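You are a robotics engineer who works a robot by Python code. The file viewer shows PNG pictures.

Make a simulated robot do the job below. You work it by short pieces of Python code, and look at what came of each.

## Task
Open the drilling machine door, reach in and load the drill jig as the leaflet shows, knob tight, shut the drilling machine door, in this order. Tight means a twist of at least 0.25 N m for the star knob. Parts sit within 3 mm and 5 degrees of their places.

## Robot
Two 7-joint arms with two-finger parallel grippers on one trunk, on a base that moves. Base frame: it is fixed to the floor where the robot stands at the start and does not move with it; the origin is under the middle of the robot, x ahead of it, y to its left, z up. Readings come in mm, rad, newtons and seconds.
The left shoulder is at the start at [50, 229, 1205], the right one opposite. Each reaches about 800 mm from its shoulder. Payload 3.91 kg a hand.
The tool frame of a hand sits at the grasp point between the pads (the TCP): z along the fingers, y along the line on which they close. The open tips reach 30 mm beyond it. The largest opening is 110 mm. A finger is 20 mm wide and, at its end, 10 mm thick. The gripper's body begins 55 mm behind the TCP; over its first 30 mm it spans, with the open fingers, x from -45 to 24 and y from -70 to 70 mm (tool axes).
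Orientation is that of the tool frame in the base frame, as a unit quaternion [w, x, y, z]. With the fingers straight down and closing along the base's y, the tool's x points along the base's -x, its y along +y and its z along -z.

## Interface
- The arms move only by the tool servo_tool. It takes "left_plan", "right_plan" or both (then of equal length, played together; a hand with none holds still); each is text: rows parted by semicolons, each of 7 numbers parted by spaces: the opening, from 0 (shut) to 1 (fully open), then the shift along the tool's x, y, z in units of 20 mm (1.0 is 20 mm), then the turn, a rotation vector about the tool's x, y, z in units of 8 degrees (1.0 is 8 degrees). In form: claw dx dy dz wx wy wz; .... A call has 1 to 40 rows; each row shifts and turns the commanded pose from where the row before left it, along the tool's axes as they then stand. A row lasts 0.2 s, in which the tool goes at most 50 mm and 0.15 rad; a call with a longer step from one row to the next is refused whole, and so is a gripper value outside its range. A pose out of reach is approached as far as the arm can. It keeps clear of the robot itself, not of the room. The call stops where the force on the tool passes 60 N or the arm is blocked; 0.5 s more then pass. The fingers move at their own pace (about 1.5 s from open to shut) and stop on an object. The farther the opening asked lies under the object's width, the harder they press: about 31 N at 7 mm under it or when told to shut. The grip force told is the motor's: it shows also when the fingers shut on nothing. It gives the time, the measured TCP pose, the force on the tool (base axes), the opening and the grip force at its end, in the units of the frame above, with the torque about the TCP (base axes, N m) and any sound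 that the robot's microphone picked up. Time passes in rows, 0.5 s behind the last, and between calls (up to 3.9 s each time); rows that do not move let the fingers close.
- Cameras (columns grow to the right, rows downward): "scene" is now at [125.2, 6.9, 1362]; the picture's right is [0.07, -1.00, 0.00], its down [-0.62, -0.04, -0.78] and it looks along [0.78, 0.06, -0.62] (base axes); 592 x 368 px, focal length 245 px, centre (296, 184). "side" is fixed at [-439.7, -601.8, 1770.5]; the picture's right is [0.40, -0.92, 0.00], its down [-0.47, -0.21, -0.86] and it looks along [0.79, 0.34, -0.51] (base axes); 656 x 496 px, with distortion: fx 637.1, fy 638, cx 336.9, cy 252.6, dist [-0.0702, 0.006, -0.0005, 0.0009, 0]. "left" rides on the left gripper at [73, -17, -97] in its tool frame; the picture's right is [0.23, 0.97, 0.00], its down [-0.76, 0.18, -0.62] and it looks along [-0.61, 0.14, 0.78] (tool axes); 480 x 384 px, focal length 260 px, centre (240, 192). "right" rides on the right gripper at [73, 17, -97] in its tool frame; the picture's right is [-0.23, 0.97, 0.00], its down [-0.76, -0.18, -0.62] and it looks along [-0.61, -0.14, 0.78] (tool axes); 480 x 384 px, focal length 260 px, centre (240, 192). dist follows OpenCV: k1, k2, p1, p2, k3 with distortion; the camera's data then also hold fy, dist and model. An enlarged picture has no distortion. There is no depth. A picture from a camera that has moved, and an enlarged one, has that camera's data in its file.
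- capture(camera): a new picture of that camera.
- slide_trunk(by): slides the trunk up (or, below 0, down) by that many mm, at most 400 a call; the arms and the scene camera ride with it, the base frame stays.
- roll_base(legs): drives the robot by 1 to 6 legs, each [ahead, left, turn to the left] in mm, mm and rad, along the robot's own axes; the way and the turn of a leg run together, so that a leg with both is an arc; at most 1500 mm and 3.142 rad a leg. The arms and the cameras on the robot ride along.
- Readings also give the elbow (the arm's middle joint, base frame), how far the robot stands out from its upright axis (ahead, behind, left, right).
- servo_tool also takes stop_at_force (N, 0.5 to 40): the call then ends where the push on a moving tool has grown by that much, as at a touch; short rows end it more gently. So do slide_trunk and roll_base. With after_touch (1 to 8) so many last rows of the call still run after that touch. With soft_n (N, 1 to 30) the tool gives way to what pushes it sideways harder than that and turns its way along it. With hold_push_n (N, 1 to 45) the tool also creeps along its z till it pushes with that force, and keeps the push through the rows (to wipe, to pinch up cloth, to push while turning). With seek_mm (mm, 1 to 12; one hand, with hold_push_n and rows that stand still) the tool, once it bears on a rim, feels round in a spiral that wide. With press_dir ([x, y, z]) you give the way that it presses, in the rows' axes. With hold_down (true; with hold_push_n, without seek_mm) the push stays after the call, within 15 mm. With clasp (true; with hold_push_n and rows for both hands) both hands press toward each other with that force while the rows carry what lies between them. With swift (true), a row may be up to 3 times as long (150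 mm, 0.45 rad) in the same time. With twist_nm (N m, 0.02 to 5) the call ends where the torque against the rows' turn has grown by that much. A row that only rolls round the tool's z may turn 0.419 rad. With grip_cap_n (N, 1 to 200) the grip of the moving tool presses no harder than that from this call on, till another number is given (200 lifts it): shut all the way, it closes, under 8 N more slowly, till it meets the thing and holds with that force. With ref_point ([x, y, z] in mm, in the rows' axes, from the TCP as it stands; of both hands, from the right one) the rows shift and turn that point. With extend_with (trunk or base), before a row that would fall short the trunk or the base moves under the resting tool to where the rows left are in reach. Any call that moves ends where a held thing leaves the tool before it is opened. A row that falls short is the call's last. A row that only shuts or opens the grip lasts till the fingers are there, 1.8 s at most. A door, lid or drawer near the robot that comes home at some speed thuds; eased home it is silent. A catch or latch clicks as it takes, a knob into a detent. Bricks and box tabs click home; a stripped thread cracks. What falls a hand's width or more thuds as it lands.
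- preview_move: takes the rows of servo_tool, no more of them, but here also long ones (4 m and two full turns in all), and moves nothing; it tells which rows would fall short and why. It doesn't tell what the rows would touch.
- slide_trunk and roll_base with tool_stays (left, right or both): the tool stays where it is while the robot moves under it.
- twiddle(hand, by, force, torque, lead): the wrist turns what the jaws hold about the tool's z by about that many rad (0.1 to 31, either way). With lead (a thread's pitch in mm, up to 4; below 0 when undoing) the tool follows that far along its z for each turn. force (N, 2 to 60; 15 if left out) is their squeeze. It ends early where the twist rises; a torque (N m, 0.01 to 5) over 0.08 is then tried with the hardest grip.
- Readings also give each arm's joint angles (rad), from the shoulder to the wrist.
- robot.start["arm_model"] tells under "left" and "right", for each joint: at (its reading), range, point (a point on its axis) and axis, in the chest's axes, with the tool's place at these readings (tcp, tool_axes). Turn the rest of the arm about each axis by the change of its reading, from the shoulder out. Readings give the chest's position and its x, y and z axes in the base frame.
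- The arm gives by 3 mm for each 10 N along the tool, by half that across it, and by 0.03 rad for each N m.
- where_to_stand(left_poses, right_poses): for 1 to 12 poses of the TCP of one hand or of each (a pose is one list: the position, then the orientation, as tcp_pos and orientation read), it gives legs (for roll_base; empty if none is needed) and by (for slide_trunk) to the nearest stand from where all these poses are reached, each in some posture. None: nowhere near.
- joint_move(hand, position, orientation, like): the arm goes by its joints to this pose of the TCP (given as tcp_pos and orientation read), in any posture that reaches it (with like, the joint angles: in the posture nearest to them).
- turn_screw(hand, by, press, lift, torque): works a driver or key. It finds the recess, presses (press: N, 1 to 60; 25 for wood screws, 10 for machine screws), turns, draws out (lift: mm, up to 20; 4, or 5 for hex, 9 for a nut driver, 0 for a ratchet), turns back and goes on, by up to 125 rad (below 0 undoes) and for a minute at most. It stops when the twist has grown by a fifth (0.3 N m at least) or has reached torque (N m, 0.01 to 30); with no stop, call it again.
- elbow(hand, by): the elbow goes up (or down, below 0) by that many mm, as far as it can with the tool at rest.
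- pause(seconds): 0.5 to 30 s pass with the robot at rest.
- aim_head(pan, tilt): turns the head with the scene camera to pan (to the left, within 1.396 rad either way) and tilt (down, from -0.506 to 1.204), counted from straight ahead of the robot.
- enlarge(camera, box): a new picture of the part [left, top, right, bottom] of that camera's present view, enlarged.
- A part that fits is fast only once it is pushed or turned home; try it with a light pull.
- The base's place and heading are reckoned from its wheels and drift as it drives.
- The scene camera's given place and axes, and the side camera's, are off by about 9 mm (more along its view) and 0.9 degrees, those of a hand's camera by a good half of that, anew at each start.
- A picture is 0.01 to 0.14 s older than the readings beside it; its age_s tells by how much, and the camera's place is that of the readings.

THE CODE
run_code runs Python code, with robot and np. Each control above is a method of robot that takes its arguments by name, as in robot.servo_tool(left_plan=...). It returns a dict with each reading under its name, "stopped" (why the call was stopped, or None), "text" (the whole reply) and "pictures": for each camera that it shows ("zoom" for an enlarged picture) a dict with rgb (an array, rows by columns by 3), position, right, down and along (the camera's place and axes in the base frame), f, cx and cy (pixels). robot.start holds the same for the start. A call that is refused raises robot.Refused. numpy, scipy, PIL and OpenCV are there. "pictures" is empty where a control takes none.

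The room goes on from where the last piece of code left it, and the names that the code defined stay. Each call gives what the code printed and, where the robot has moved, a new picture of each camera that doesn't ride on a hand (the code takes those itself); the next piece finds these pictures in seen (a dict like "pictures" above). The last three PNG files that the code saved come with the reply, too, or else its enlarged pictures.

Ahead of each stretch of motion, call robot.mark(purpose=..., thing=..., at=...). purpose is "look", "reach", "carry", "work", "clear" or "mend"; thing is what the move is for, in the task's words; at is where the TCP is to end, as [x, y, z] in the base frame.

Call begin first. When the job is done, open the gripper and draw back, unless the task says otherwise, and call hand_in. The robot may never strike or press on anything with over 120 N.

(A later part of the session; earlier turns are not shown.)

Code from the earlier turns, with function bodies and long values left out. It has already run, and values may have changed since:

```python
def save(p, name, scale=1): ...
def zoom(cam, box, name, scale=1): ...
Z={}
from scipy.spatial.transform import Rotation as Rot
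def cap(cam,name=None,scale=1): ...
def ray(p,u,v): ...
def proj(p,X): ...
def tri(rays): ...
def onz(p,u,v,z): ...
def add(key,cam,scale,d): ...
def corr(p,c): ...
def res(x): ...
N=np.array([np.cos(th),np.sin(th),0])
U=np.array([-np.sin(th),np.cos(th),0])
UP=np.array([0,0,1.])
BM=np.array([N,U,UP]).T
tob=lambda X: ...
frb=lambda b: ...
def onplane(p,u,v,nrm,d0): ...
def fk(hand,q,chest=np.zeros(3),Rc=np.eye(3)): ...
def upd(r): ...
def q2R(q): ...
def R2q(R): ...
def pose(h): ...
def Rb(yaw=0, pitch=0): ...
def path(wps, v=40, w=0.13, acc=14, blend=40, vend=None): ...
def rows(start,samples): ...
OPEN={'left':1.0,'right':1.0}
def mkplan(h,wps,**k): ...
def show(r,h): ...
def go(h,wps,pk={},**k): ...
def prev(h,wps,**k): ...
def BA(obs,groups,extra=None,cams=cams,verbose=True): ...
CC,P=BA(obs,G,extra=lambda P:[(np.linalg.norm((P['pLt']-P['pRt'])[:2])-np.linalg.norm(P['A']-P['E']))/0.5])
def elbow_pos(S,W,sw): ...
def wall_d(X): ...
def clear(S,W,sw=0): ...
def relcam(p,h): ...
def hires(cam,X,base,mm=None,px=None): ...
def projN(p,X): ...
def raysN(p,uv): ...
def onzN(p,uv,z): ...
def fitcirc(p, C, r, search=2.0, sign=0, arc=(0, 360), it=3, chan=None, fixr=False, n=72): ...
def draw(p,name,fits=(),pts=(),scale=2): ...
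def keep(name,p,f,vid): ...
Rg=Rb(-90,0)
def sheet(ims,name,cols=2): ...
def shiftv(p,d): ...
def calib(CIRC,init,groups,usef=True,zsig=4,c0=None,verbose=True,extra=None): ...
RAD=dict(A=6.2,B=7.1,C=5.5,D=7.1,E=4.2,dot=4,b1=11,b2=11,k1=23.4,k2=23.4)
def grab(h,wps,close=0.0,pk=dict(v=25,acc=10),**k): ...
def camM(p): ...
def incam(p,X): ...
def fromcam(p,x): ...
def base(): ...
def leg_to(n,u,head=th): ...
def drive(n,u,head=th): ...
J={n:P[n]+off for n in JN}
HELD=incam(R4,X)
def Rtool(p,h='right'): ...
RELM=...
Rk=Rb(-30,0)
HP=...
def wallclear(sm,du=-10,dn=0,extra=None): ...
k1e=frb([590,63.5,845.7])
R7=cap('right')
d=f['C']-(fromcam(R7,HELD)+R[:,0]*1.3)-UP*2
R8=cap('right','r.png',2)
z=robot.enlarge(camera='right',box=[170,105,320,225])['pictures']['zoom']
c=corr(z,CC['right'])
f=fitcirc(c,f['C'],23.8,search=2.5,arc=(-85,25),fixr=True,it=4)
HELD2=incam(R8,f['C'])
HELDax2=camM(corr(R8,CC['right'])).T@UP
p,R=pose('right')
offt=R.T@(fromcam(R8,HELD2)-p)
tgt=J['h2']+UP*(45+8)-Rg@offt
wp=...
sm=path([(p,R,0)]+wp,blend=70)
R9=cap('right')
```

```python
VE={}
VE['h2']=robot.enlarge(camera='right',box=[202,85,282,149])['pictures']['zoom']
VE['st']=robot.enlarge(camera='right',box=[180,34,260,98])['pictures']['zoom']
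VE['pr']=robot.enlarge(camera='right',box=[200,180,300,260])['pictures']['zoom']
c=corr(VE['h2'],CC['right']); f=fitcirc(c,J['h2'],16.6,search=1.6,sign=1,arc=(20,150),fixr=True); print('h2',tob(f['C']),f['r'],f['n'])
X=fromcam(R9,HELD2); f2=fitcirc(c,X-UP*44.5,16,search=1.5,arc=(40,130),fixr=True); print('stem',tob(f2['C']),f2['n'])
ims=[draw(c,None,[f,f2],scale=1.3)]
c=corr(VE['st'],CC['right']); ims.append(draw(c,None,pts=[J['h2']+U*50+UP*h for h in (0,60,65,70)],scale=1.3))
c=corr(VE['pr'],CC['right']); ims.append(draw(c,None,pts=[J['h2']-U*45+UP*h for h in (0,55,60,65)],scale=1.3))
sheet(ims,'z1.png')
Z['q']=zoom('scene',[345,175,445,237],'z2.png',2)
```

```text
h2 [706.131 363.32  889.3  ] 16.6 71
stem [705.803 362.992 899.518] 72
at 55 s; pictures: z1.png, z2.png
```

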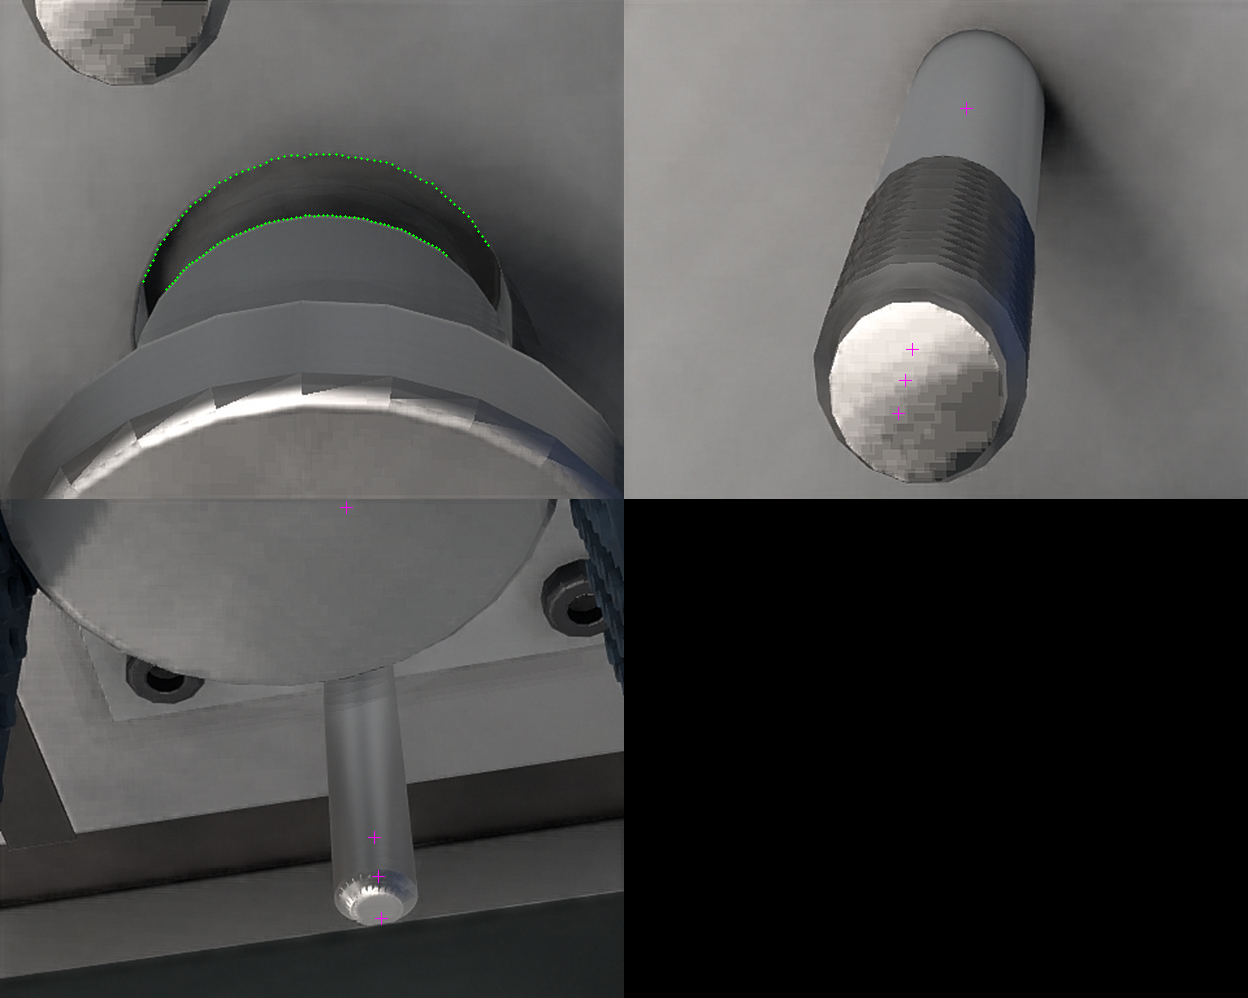

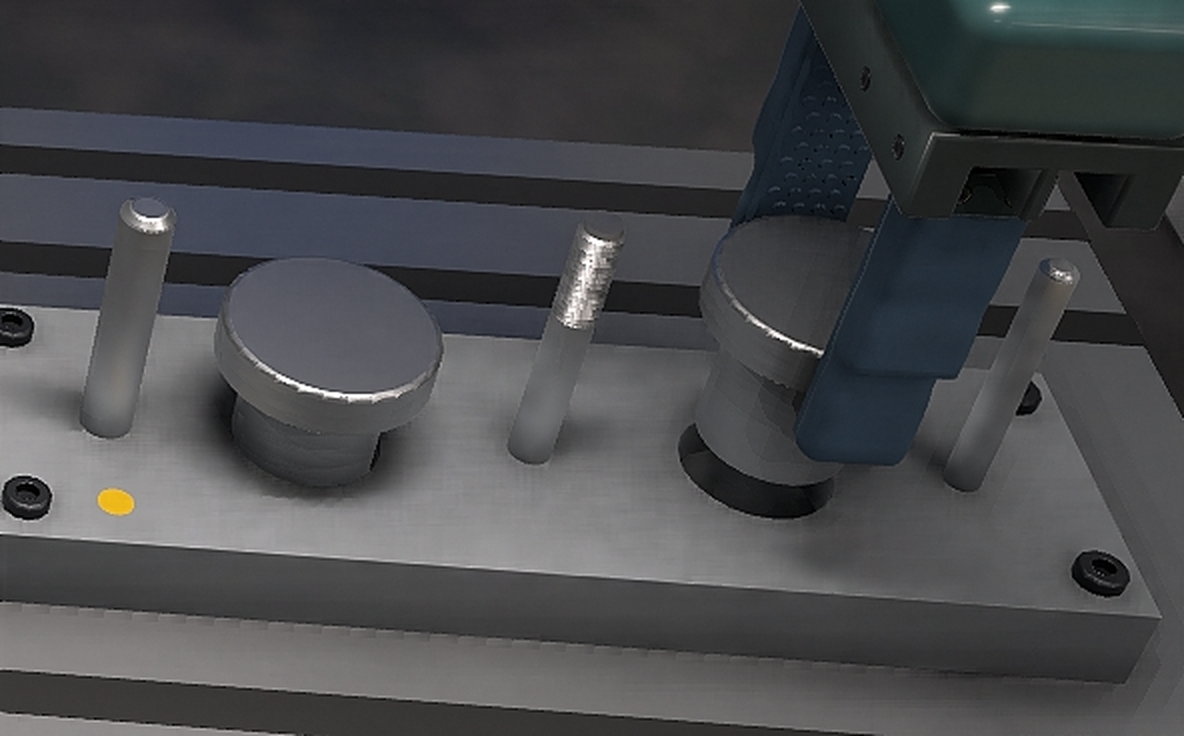

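```python
p,R=pose('right'); z0=R9['position'][2]
d=frb([0.35,0.2,0])
r=go('right',[(p+d-UP*3,R,0.0),(p+d-UP*25.5,R,0.0)],pk=dict(v=4,acc=3,blend=1),stop_at_force=8)
R10=cap('right','r.png',2); print('sank',z0-R10['position'][2],'held',tob(fromcam(R10,HELD2)))
Z['q']=zoom('scene',[345,175,445,237],'z2.png',2)
VE['st2']=robot.enlarge(camera='right',box=[165,45,265,125])['pictures']['zoom']
```

```text
stopped: None | t 57.0 | tcp(b) [707.5 364.5 935.3] F(b) [-0.6 -0.1  3. ] T(b) [0.01 0.06 0.01] w 47.0 g 30.6
   elbow(b) [ 430.  271. 1190.] q [1.557, 0.463, -1.866, 0.883, -1.389, 1.33, -1.171] chest [326.4, 531.0, 1202.8] z(b) [ 0.002 -0.004 -1.   ] y(b) [1.    0.007 0.002]
    ["right joints allow a turn about the tool's z of: [4.189, -1.745]"]
   rows 8 miss [ 1.  -0.7  5.1]
sank 21.200000000000045 held [706.588 363.566 922.829]
at 57 s; pictures: scene, side, r.png, z2.png
```

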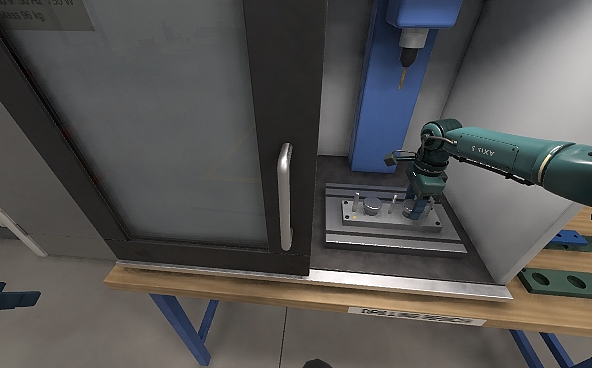

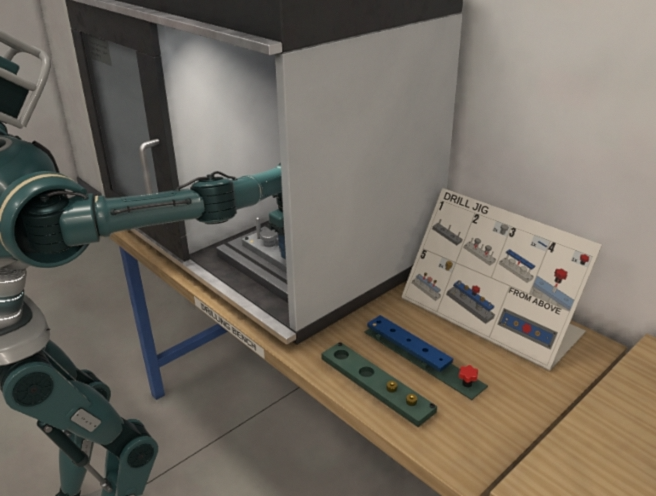

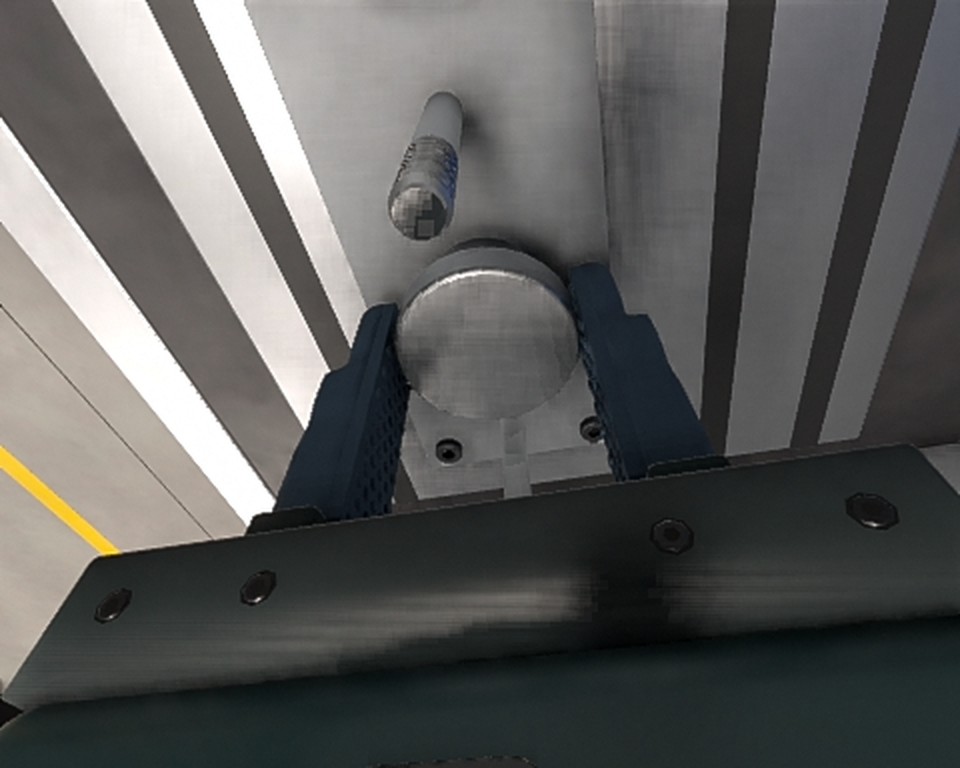

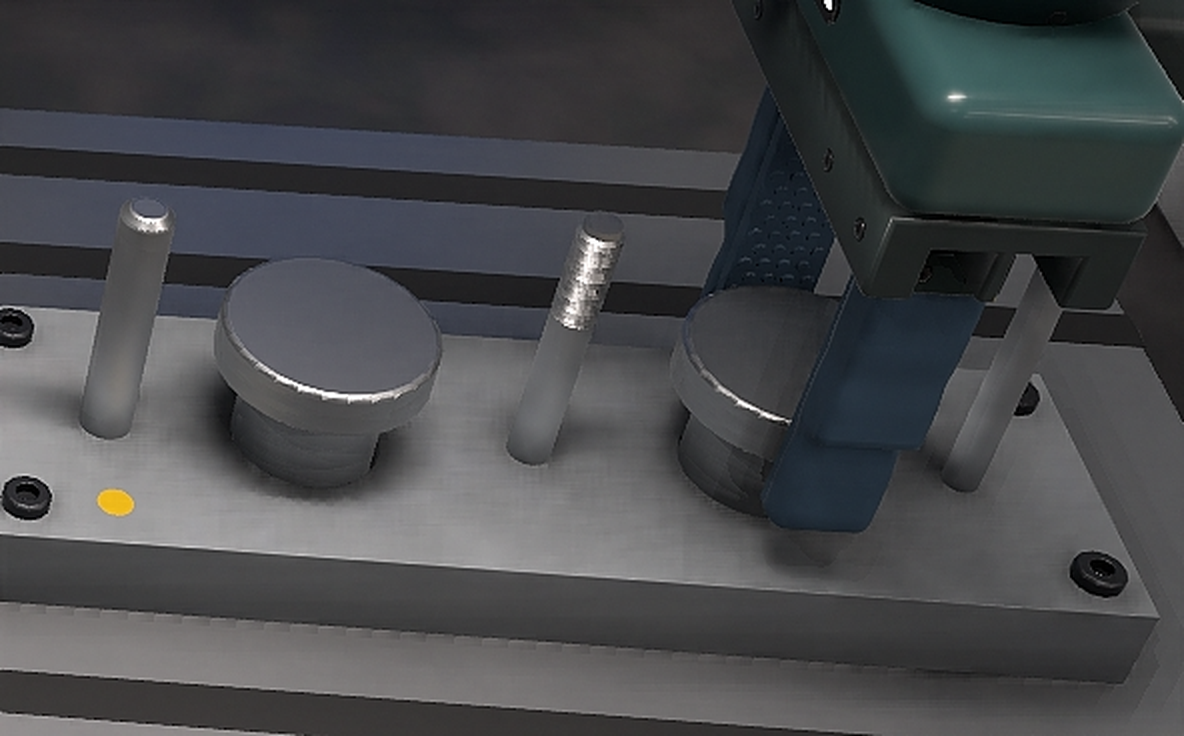

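```python
p,R=pose('right')
tr=frb([395,425,975])
robot.mark(purpose='clear',thing='second blank',at=list(tr))
sm=[(p,R,0.6)]+path([(p,R,0.6),(p+UP*70,R,0.6),(frb([600,410,1000]),Rg,0.62),(tr,Rg,0.64)],blend=60)
pl=rows((p,R),sm); print(robot.preview_move(right_plan=pl)['text'])
r=upd(robot.servo_tool(right_plan=pl)); OPEN['right']=0.64; show(r,'right')
Z['jigview']=zoom('scene',[335,180,450,245],'z2.png',2)
robot.mark(purpose='reach',thing='blue plate',at=list(frb([733,-10,842])))
r=drive(132,245)
```

```text
every row is in reach
stopped: None | t 61.0 | tcp(b) [394.2 425.5 973.8] F(b) [-0.5 -0.  -0.3] T(b) [-0.02  0.04  0.01] w 70.0 g 0.1
   elbow(b) [ 328.  139. 1229.] q [1.777, 0.99, -1.962, 2.41, -1.656, 1.333, -0.154] chest [326.1, 530.1, 1201.3] z(b) [-0.002  0.008 -1.   ] y(b) [ 1.    -0.003 -0.002]
    ["right joints allow a turn about the tool's z of: [3.142, -2.793]"]
leg [  36.932 -372.97    -0.005] base(b) [132.4 254.1   0. ] heading off 0.25 [357.0, 295.0, 543.0, 543.0]
stopped: None | t 65.0 | tcp(b) [434.1  61.8 972.7] F(b) [0.4 0.2 0.6] T(b) [ 0.03 -0.01  0.01] w 70.0 g 0.0
   elbow(b) [ 370. -224. 1234.] q [1.777, 0.99, -1.962, 2.407, -1.653, 1.333, -0.157] chest [219.4, 178.6, 1201.6] z(b) [-0.002  0.008 -1.   ] y(b) [ 1.    -0.002 -0.002]
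at 65 s; pictures: scene, side, z2.png
```

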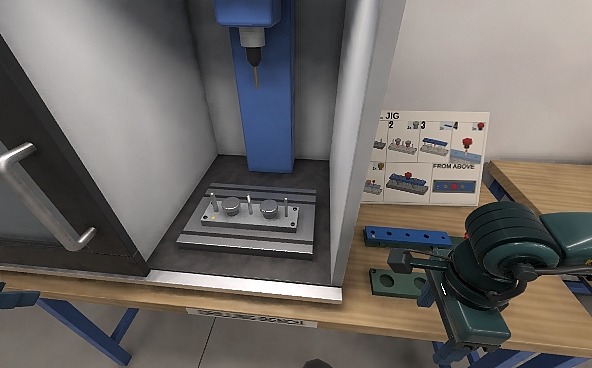

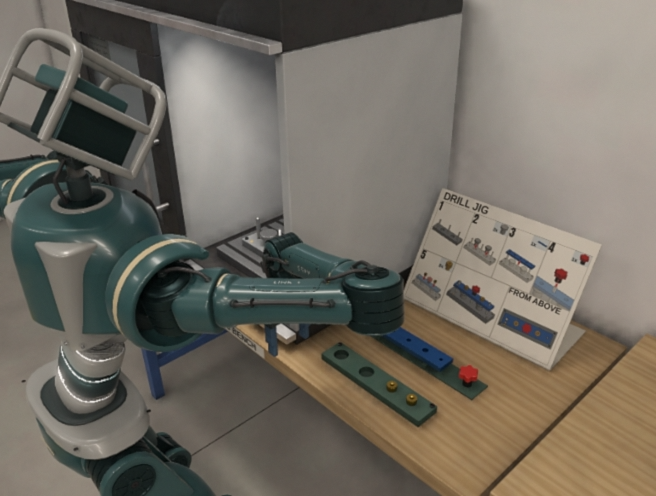

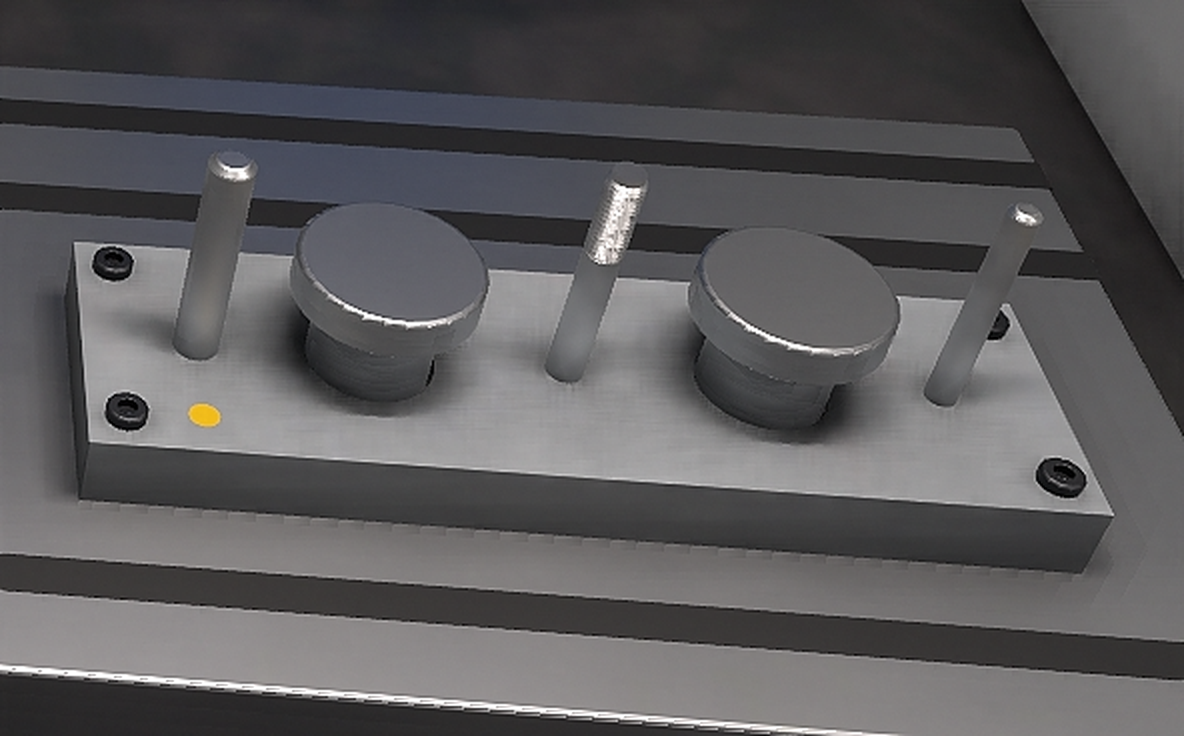

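```python
Z['s']=zoom('scene',[355,205,475,270],'z1.png',2); c=corr(Z['s'],CC['scene'])
P0={k:v.copy() for k,v in P.items()}
fs=[]
for k in 'ABCDE':
    f=fitcirc(c,P0[k]+frb([-2,-3,0]),RAD[k],search=6,sign=1,it=5); fs.append(f); print(k,tob(f['C']),tob(f['C']-P0[k]),round(f['r'],2),f['n'])
draw(c,'z1.png',fs)
Z['t']=zoom('side',[360,310,470,380],'z2.png',1.6)
```

```text
A [730.06   83.499 825.759] [-3.75  -5.296  0.   ] 6.2 62
B [729.667  38.431 825.759] [-3.742 -5.389  0.   ] 7.12 54
C [729.197 -11.651 825.735] [-3.75  -5.611  0.   ] 5.63 59
D [728.675 -61.621 825.761] [-3.9   -5.569  0.   ] 7.18 54
E [ 728.168 -106.563  825.782] [-4.077 -5.464  0.   ] 4.19 55
at 65 s; pictures: z1.png, z2.png
```

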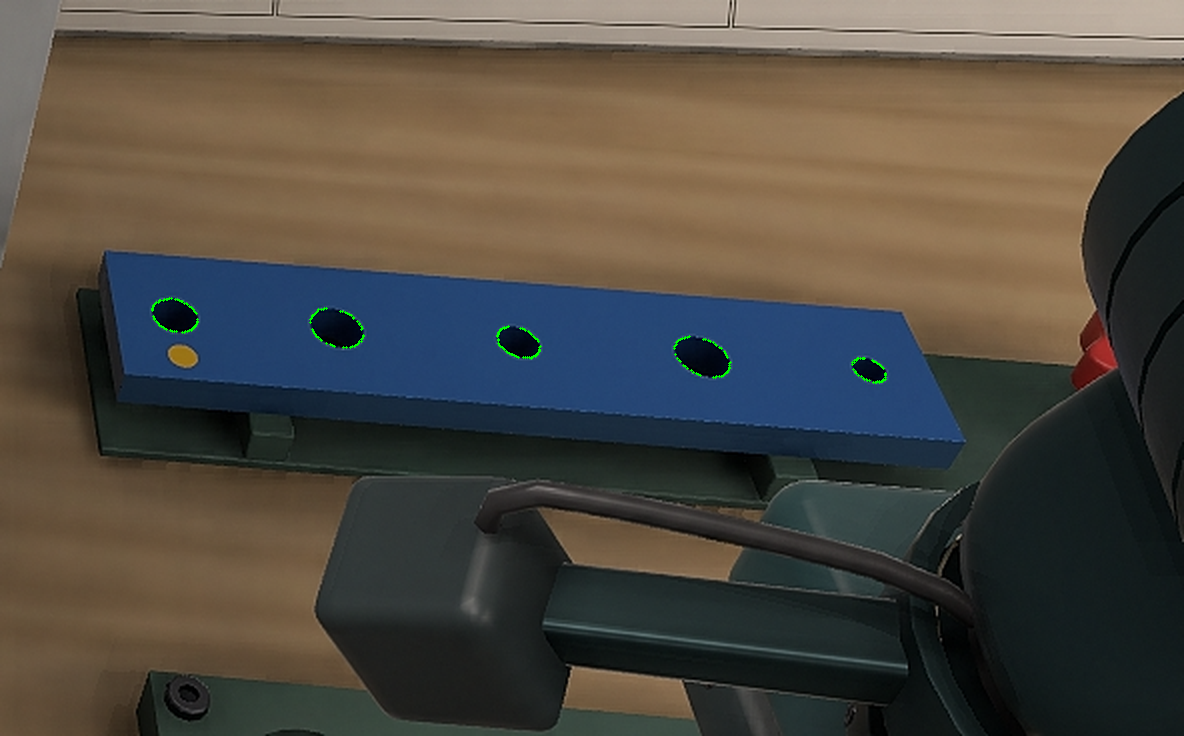

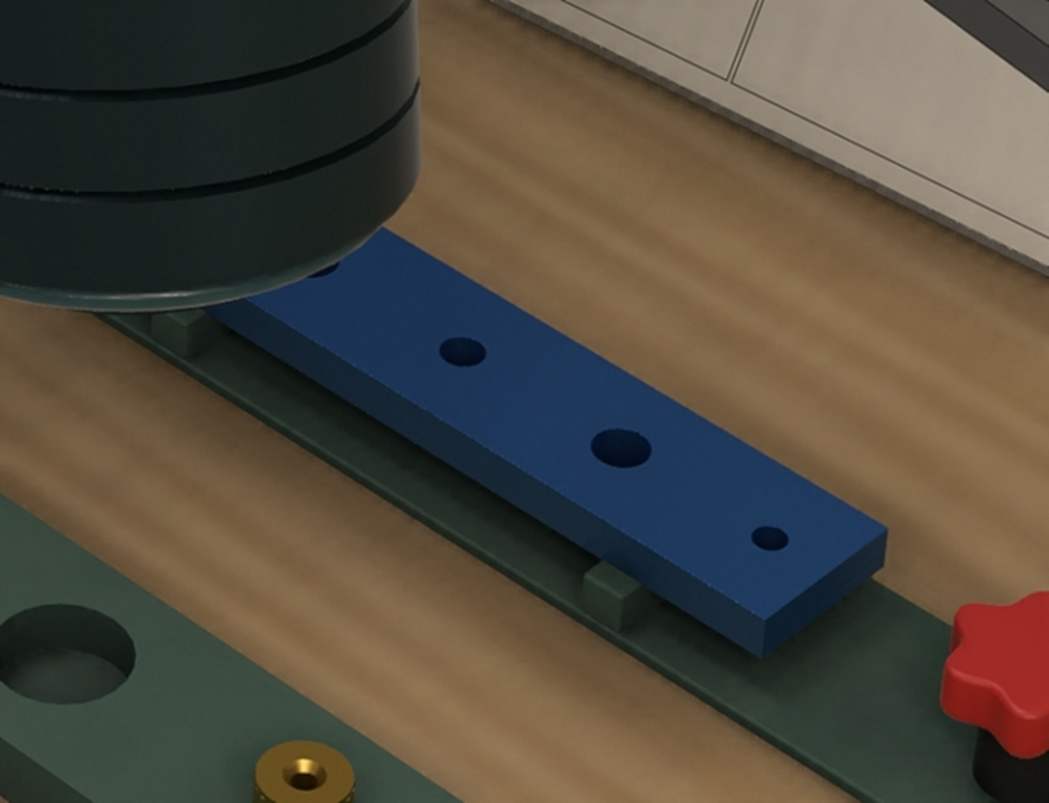

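```python
p,R=pose('right'); Rp=Rb(-90.55,0)
Ce=frb([730,-11,825.75])
wp=[(frb([530,5,965]),Rp,0.64),(Ce+UP*80,Rp,0.62)]
print(wallclear(path([(p,R,0.64)]+wp,blend=80),du=-5)); prev('right',wp+[(Ce+UP*14,Rp,0.6)],blend=80)
r=go('right',wp,pk=dict(blend=80))
R11=cap('right'); 
VF={}; ims=[]; CF={}
for k in 'BCDE':
    X=Ce+P0[k]-P0['C']; z=hires('right',X,R11,px=80); VF[k]=z; c=corr(z,CC['right'])
    f=fitcirc(c,X,RAD[k],search=4,sign=1,it=5); CF[k]=f['C']; print(k,tob(f['C']),round(f['r'],2),f['n']); ims.append(draw(c,None,[f],scale=1)); keep(k+'_2',z,f,'plpre')
sheet(ims,'z1.png'); save(R11,'r.png',2)
```

```text
[65 54 53 66 75 79 82 85 88 89 90]
13 every row is in reach
stopped: None | t 67.5 | tcp(b) [730.4 -12.8 905.7] F(b) [-0.4  0.2  0.5] T(b) [-0.01 -0.   -0.03] w 68.2 g 0.1
   elbow(b) [ 461. -118. 1183.] q [1.511, 0.529, -1.874, 0.97, -1.417, 1.265, -1.129] chest [220.9, 178.5, 1205.6] z(b) [ 0.002  0.003 -1.   ] y(b) [ 1.    -0.007  0.002]
    ["right joints allow a turn about the tool's z of: [4.189, -1.745]"]
   rows 11 miss [ 0.4 -1.8 -0. ]
B [731.966  39.944 825.774] 7.22 72
C [731.315  -9.708 825.75 ] 5.73 72
D [730.674 -59.349 825.776] 7.19 72
E [ 730.084 -104.001  825.797] 4.31 72
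at 68 s; pictures: scene, side, z1.png, r.png
```

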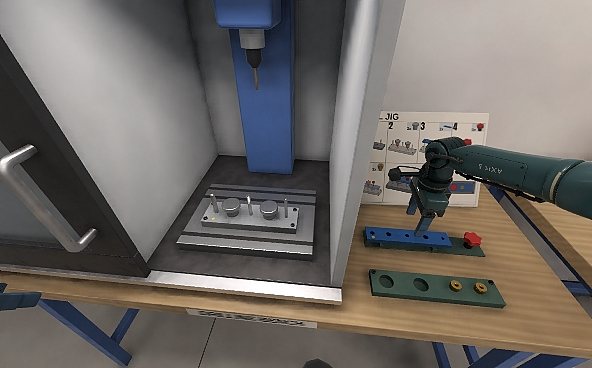

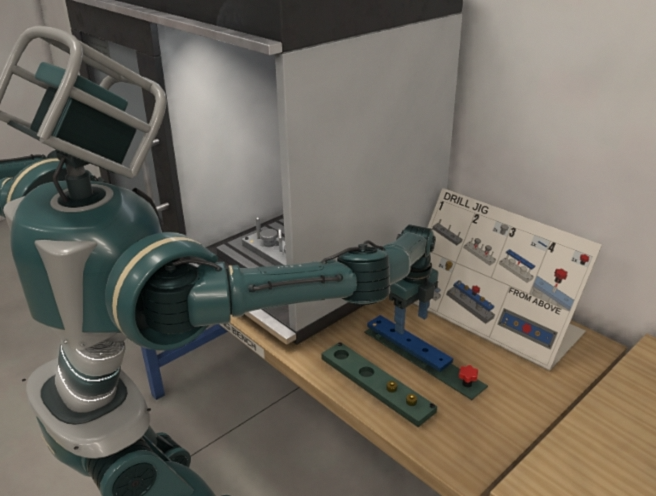

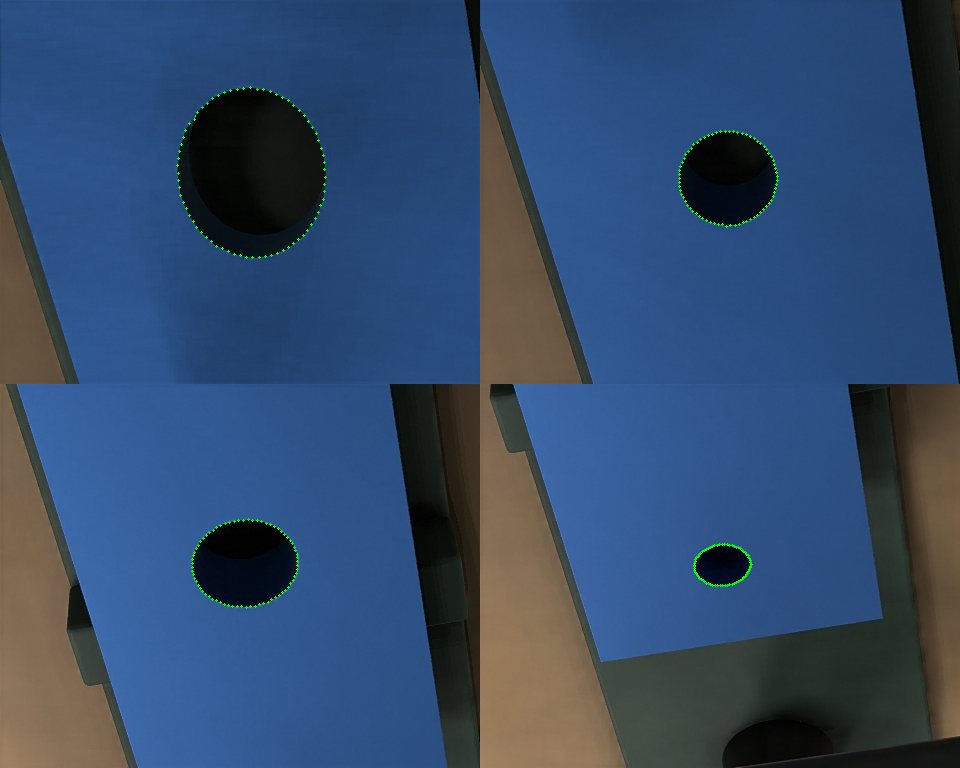

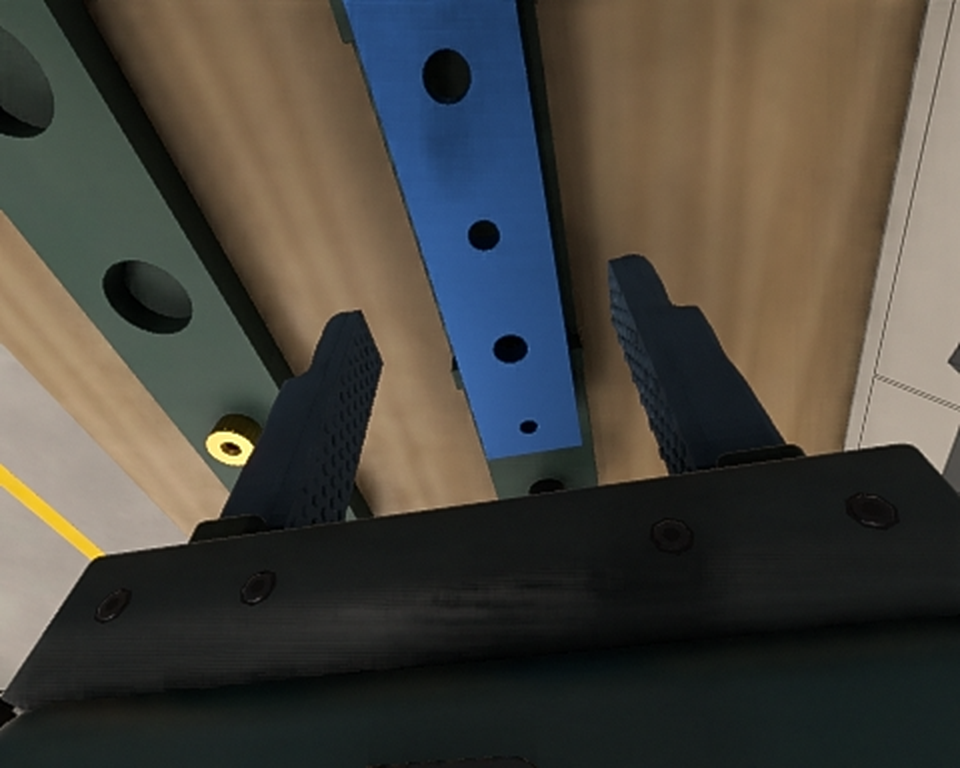

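```python
cR=CC['right']; RELMc=RELM@Rot.from_rotvec(np.radians(cR[3:])).as_matrix()
CAMOFF=np.array([73.2,17.3,-98.2])+RELM@cR[:3]
print(RELMc@HELD+CAMOFF,RELMc@HELD2+CAMOFF)
CAMOFF[1]-=((RELMc@HELD+CAMOFF)[1]+(RELMc@HELD2+CAMOFF)[1])/2
def ctcp(p):
    c=corr(p,CC['right']); R=camM(c)@RELMc.T; return c['position']-R@CAMOFF,R
c=corr(R11,CC['right']); s=145/np.linalg.norm(CF['B']-CF['E']); Cc=c['position']+(CF['C']-c['position'])*s; print(tob(Cc))
t,Rc=ctcp(R11); p,R=pose('right'); print(tob(t),tob(p))
Rp=Rb(-90.7,0)
gp=p+(Cc+UP*15-t)
r=grab('right',[(gp+UP*35,Rp,0.58),(gp,Rp,0.55)])
R12=cap('right','r.png',2)
Z['t']=zoom('side',[360,300,470,380],'z2.png',1.6)
```

```text
[-1.665  0.486 15.248] [ 0.462  0.172 12.335]
[731.198 -10.222 824.476]
[731.072 -13.52  904.349] [730.378 -12.839 905.7  ]
stopped: None | t 69.9 | tcp(b) [730.9  -9.5 838.7] F(b) [-1.3 -0.8  0. ] T(b) [-0.01 -0.08  0.08] w 46.0 g 30.2
   elbow(b) [ 463.  -93. 1147.] q [1.381, 0.445, -1.876, 0.82, -1.433, 1.176, -1.175] chest [220.8, 178.5, 1205.6] z(b) [-0.006 -0.006 -1.   ] y(b) [ 1.    -0.014 -0.006]
    ["right joints allow a turn about the tool's z of: [4.189, -1.745]"]
   miss [ 0.4  0.1 -2.1]
at 70 s; pictures: scene, side, r.png, z2.png
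```

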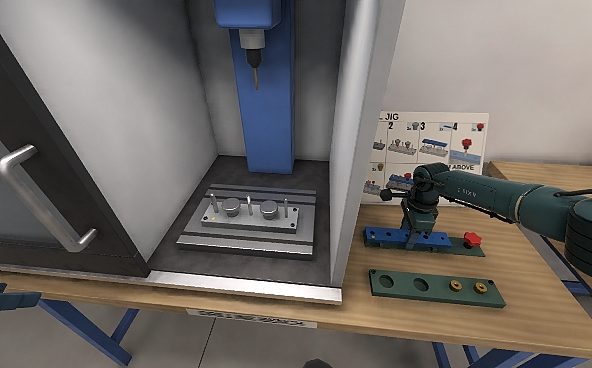

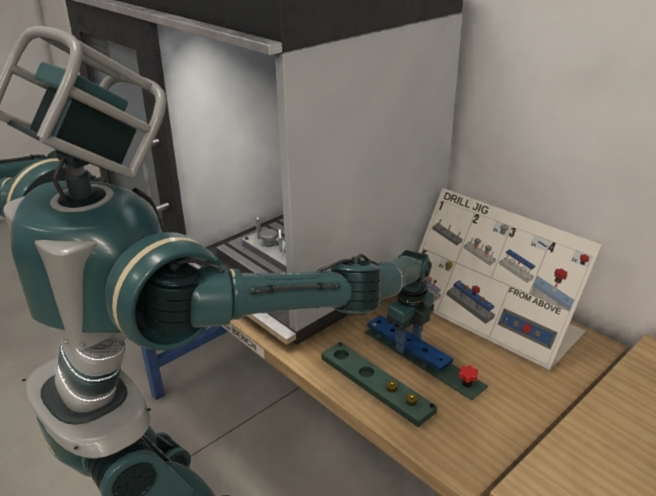

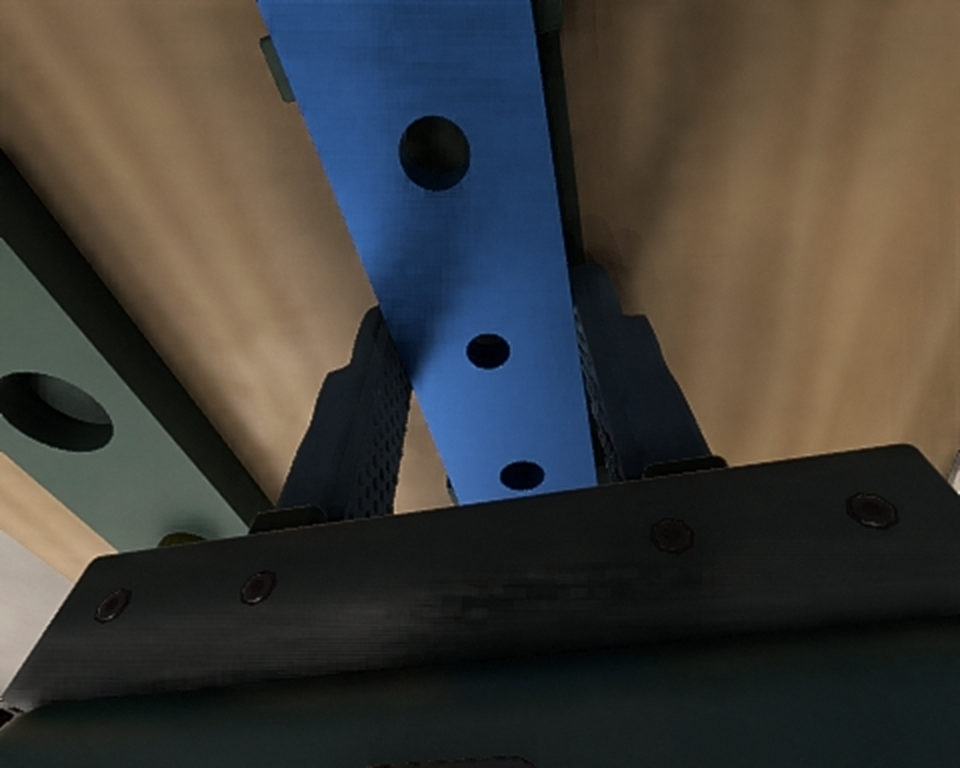

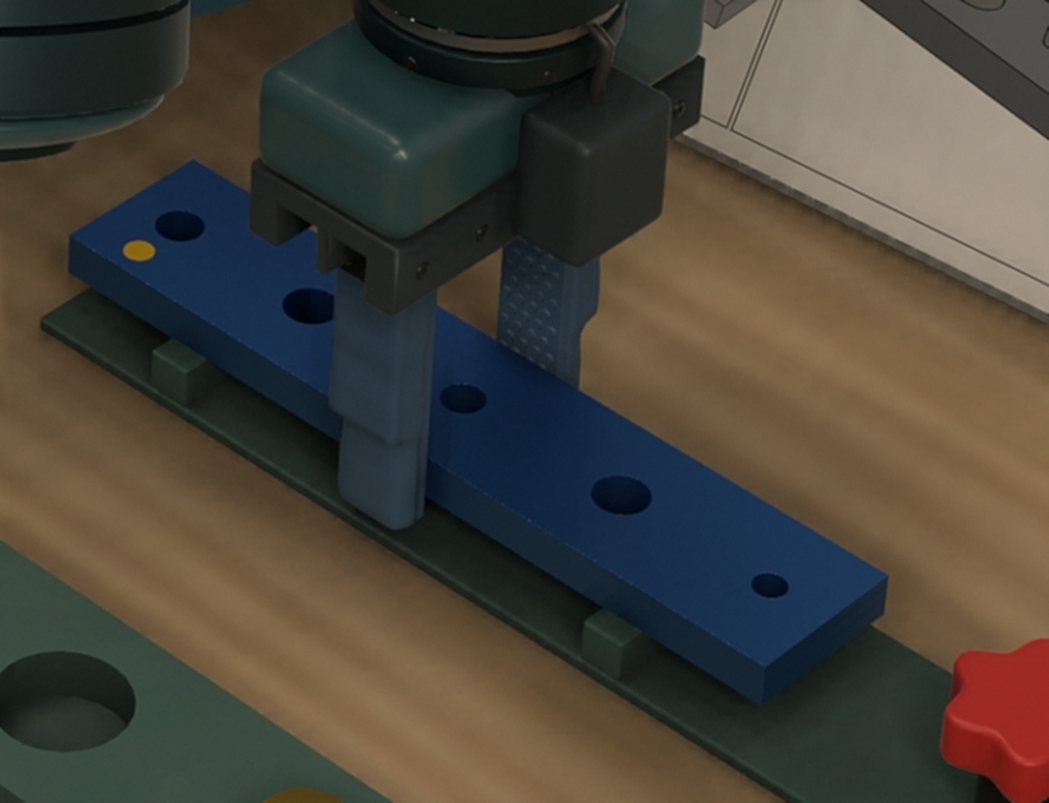

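```python
def platefit(Rp_,guess,name=None):
    # holes B, C, D of the held plate; returns edge pixels for each
    out={}; ims=[]
    for k,du in (('B',50),('C',0),('D',-50)):
        X=guess[0]+guess[1]*du; z=hires('right',X,Rp_,px=80); c=corr(z,CC['right'])
        f=fitcirc(c,X,RAD[k],search=2.5,sign=1,it=4); out[k]=(c,f); ims.append(draw(c,None,[f],scale=1))
    if name: sheet(ims,name)
    return out
o=platefit(R12,(Cc,U),'z1.png')
for k in o: print(k,tob(o[k][1]['C']),o[k][1]['r'],o[k][1]['n'])
c=corr(R12,CC['right']); s=100/np.linalg.norm(o['B'][1]['C']-o['D'][1]['C'])
PH={k:incam(R12,c['position']+(o[k][1]['C']-c['position'])*s) for k in o}; PHup=camM(c).T@UP
PHuv={k:proj(c,o[k][1]['C']) for k in o}
print(s,{k:RELMc@v+CAMOFF for k,v in PH.items()},RELMc@PHup)
p,R=pose('right'); b,h=base(); trP=b+N*300-U*190+UP*980
robot.mark(purpose='carry',thing='blue plate',at=list(frb([706,413,950])))
wp=[(p+UP*70,R,0),(frb([520,5,965]),Rp,0),(trP,Rp,0)]
PLP=np.array([[x,y,20] for x in(-113,113) for y in(-23,23)])
print(wallclear(path([(p,R,0)]+wp,blend=60),du=-5,extra=PLP))
r=go('right',wp,pk=dict(blend=60,acc=8,v=35))
r=drive(96,619)
```

```text
B [730.133  39.236 824.476] 7.291810491301128 72
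C [729.302 -10.883 824.476] 5.795634377831313 72
D [728.466 -61.087 824.476] 7.2795040653586405 72
0.9966430921432885 {'B': array([48.746,  0.03 , 13.978]), 'C': array([-1.211,  0.002, 14.228]), 'D': array([-51.253,  -0.03 ,  14.478])} [-0.005 -0.006 -1.   ]
[77 77 77 75 73 70 68 65 56 53 55 65 71]
stopped: None | t 73.5 | tcp(b) [431.1  62.7 981.9] F(b) [ 0.  0. -3.] T(b) [-0.02  0.01 -0.02] w 46.0 g 30.5
   elbow(b) [ 373. -223. 1238.] q [1.798, 0.977, -1.948, 2.426, -1.632, 1.351, -0.122] chest [219.4, 179.3, 1203.1] z(b) [ 0.004  0.002 -1.   ] y(b) [ 1.    -0.009  0.004]
    ["right joints allow a turn about the tool's z of: [3.142, -2.793]"]
   rows 16 miss [-1.4 -1.1  1.9]
leg [-35.642 365.25   -0.004] base(b) [100.  605.9   0. ] heading off 0.08 [354.0, 295.0, 542.0, 541.0]
stopped: None | t 77.4 | tcp(b) [394.1 419.  981. ] F(b) [-0.2 -0.8 -3.2] T(b) [ 0.01 -0.02 -0.01] w 46.0 g 30.8
   elbow(b) [ 336.  134. 1239.] q [1.796, 0.977, -1.948, 2.424, -1.634, 1.351, -0.124] chest [324.6, 519.9, 1202.7] z(b) [ 0.002  0.003 -1.   ] y(b) [ 1.    -0.01   0.002]
at 77 s; pictures: scene, side, z1.png
```

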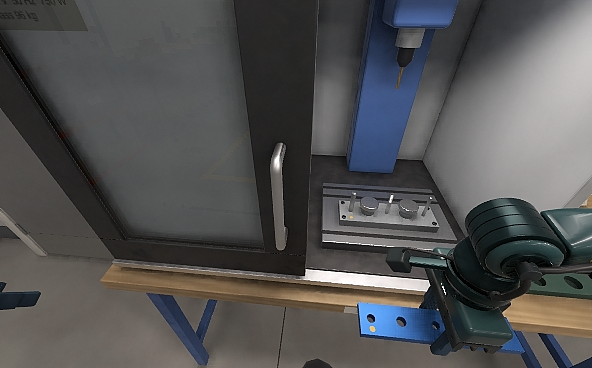

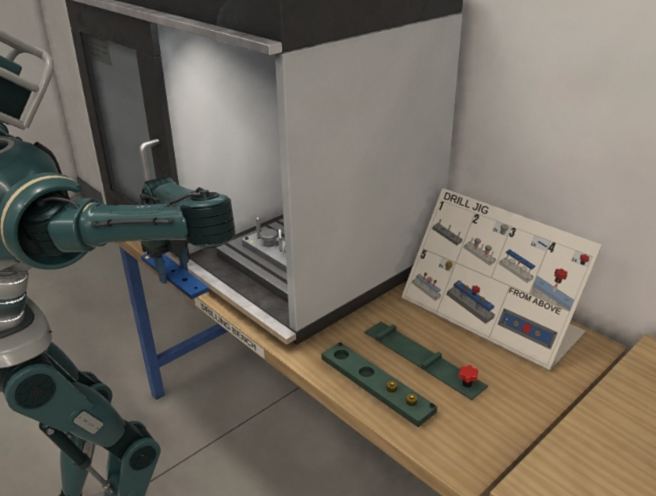

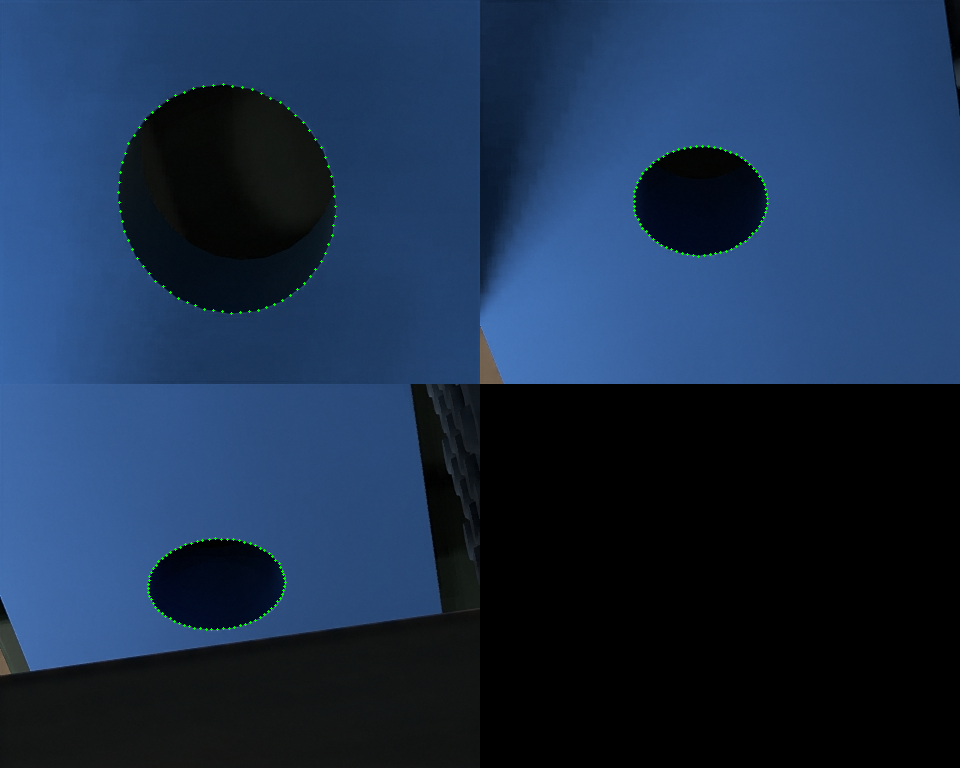

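```python
def jig_scene(name=None,guess=None):
    z=robot.enlarge(camera='scene',box=[330,180,445,245])['pictures']['zoom']; c=corr(z,CC['scene'])
    img=z['rgb'].astype(float); m=((img[...,0]-img[...,2])>90)&(img[...,0]>150)
    from scipy import ndimage as ni
    lab,n=ni.label(m); out=[]
    for i in range(1,n+1):
        if (lab==i).sum()>25:
            v,u=ni.center_of_mass(lab==i); out.append(onz(c,u+.5,v+.5,889.3))
    if name: save(z,name,2)
    return out,z
c=corr(Z['jigview'],CC['scene']); dot_s0=onz(c,204/2,415/2,889.3); dot_h0=frb([681.7,508.6,889.3]); print(tob(dot_s0))
o,Z['u']=jig_scene('z1.png'); print([tob(x) for x in o])
sh=min(o,key=lambda x:np.linalg.norm(x-dot_s0))-dot_s0; print('shift',tob(sh))
JY=np.radians(0.65); Uj=U*np.cos(JY)+N*np.sin(JY); Nj=N*np.cos(JY)-U*np.sin(JY)
stud=frb([706.6,413.4,889.3])+sh
p,R=pose('right')
hov=stud-N*55+U*40+UP*(67+10+12+14); print(tob(hov))
r=go('right',[(hov,Rb(-90.65,0),0)],pk=dict(acc=8,v=35))
R13=cap('right'); draw(corr(R13,CC['right']),'r.png',pts=[stud+UP*66.5,stud+Uj*95+UP*64,stud+Uj*95-Nj*25,stud+Uj*50+UP*33.5]+[fromcam(R13,v) for v in PH.values()])
```

```text
[681.957 507.809 889.3  ]
[array([683.527, 507.109, 889.3  ])]
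shift [ 1.571 -0.7    0.   ]
[653.171 452.7   992.3  ]
stopped: None | t 80.2 | tcp(b) [653.2 453.5 993.3] F(b) [ 0.1  0.5 -2.3] T(b) [ 0.02 -0.    0.01] w 46.0 g 30.1
   elbow(b) [ 429.  256. 1228.] q [1.693, 0.471, -1.838, 1.286, -1.405, 1.396, -0.768] chest [325.7, 522.2, 1200.8] z(b) [ 0.002  0.003 -1.   ] y(b) [ 1.    -0.01   0.002]
    ["right joints allow a turn about the tool's z of: [4.014, -2.094]"]
   rows 12 miss [0.1 0.8 1. ]
at 80 s; pictures: scene, side, z1.png, r.png
```

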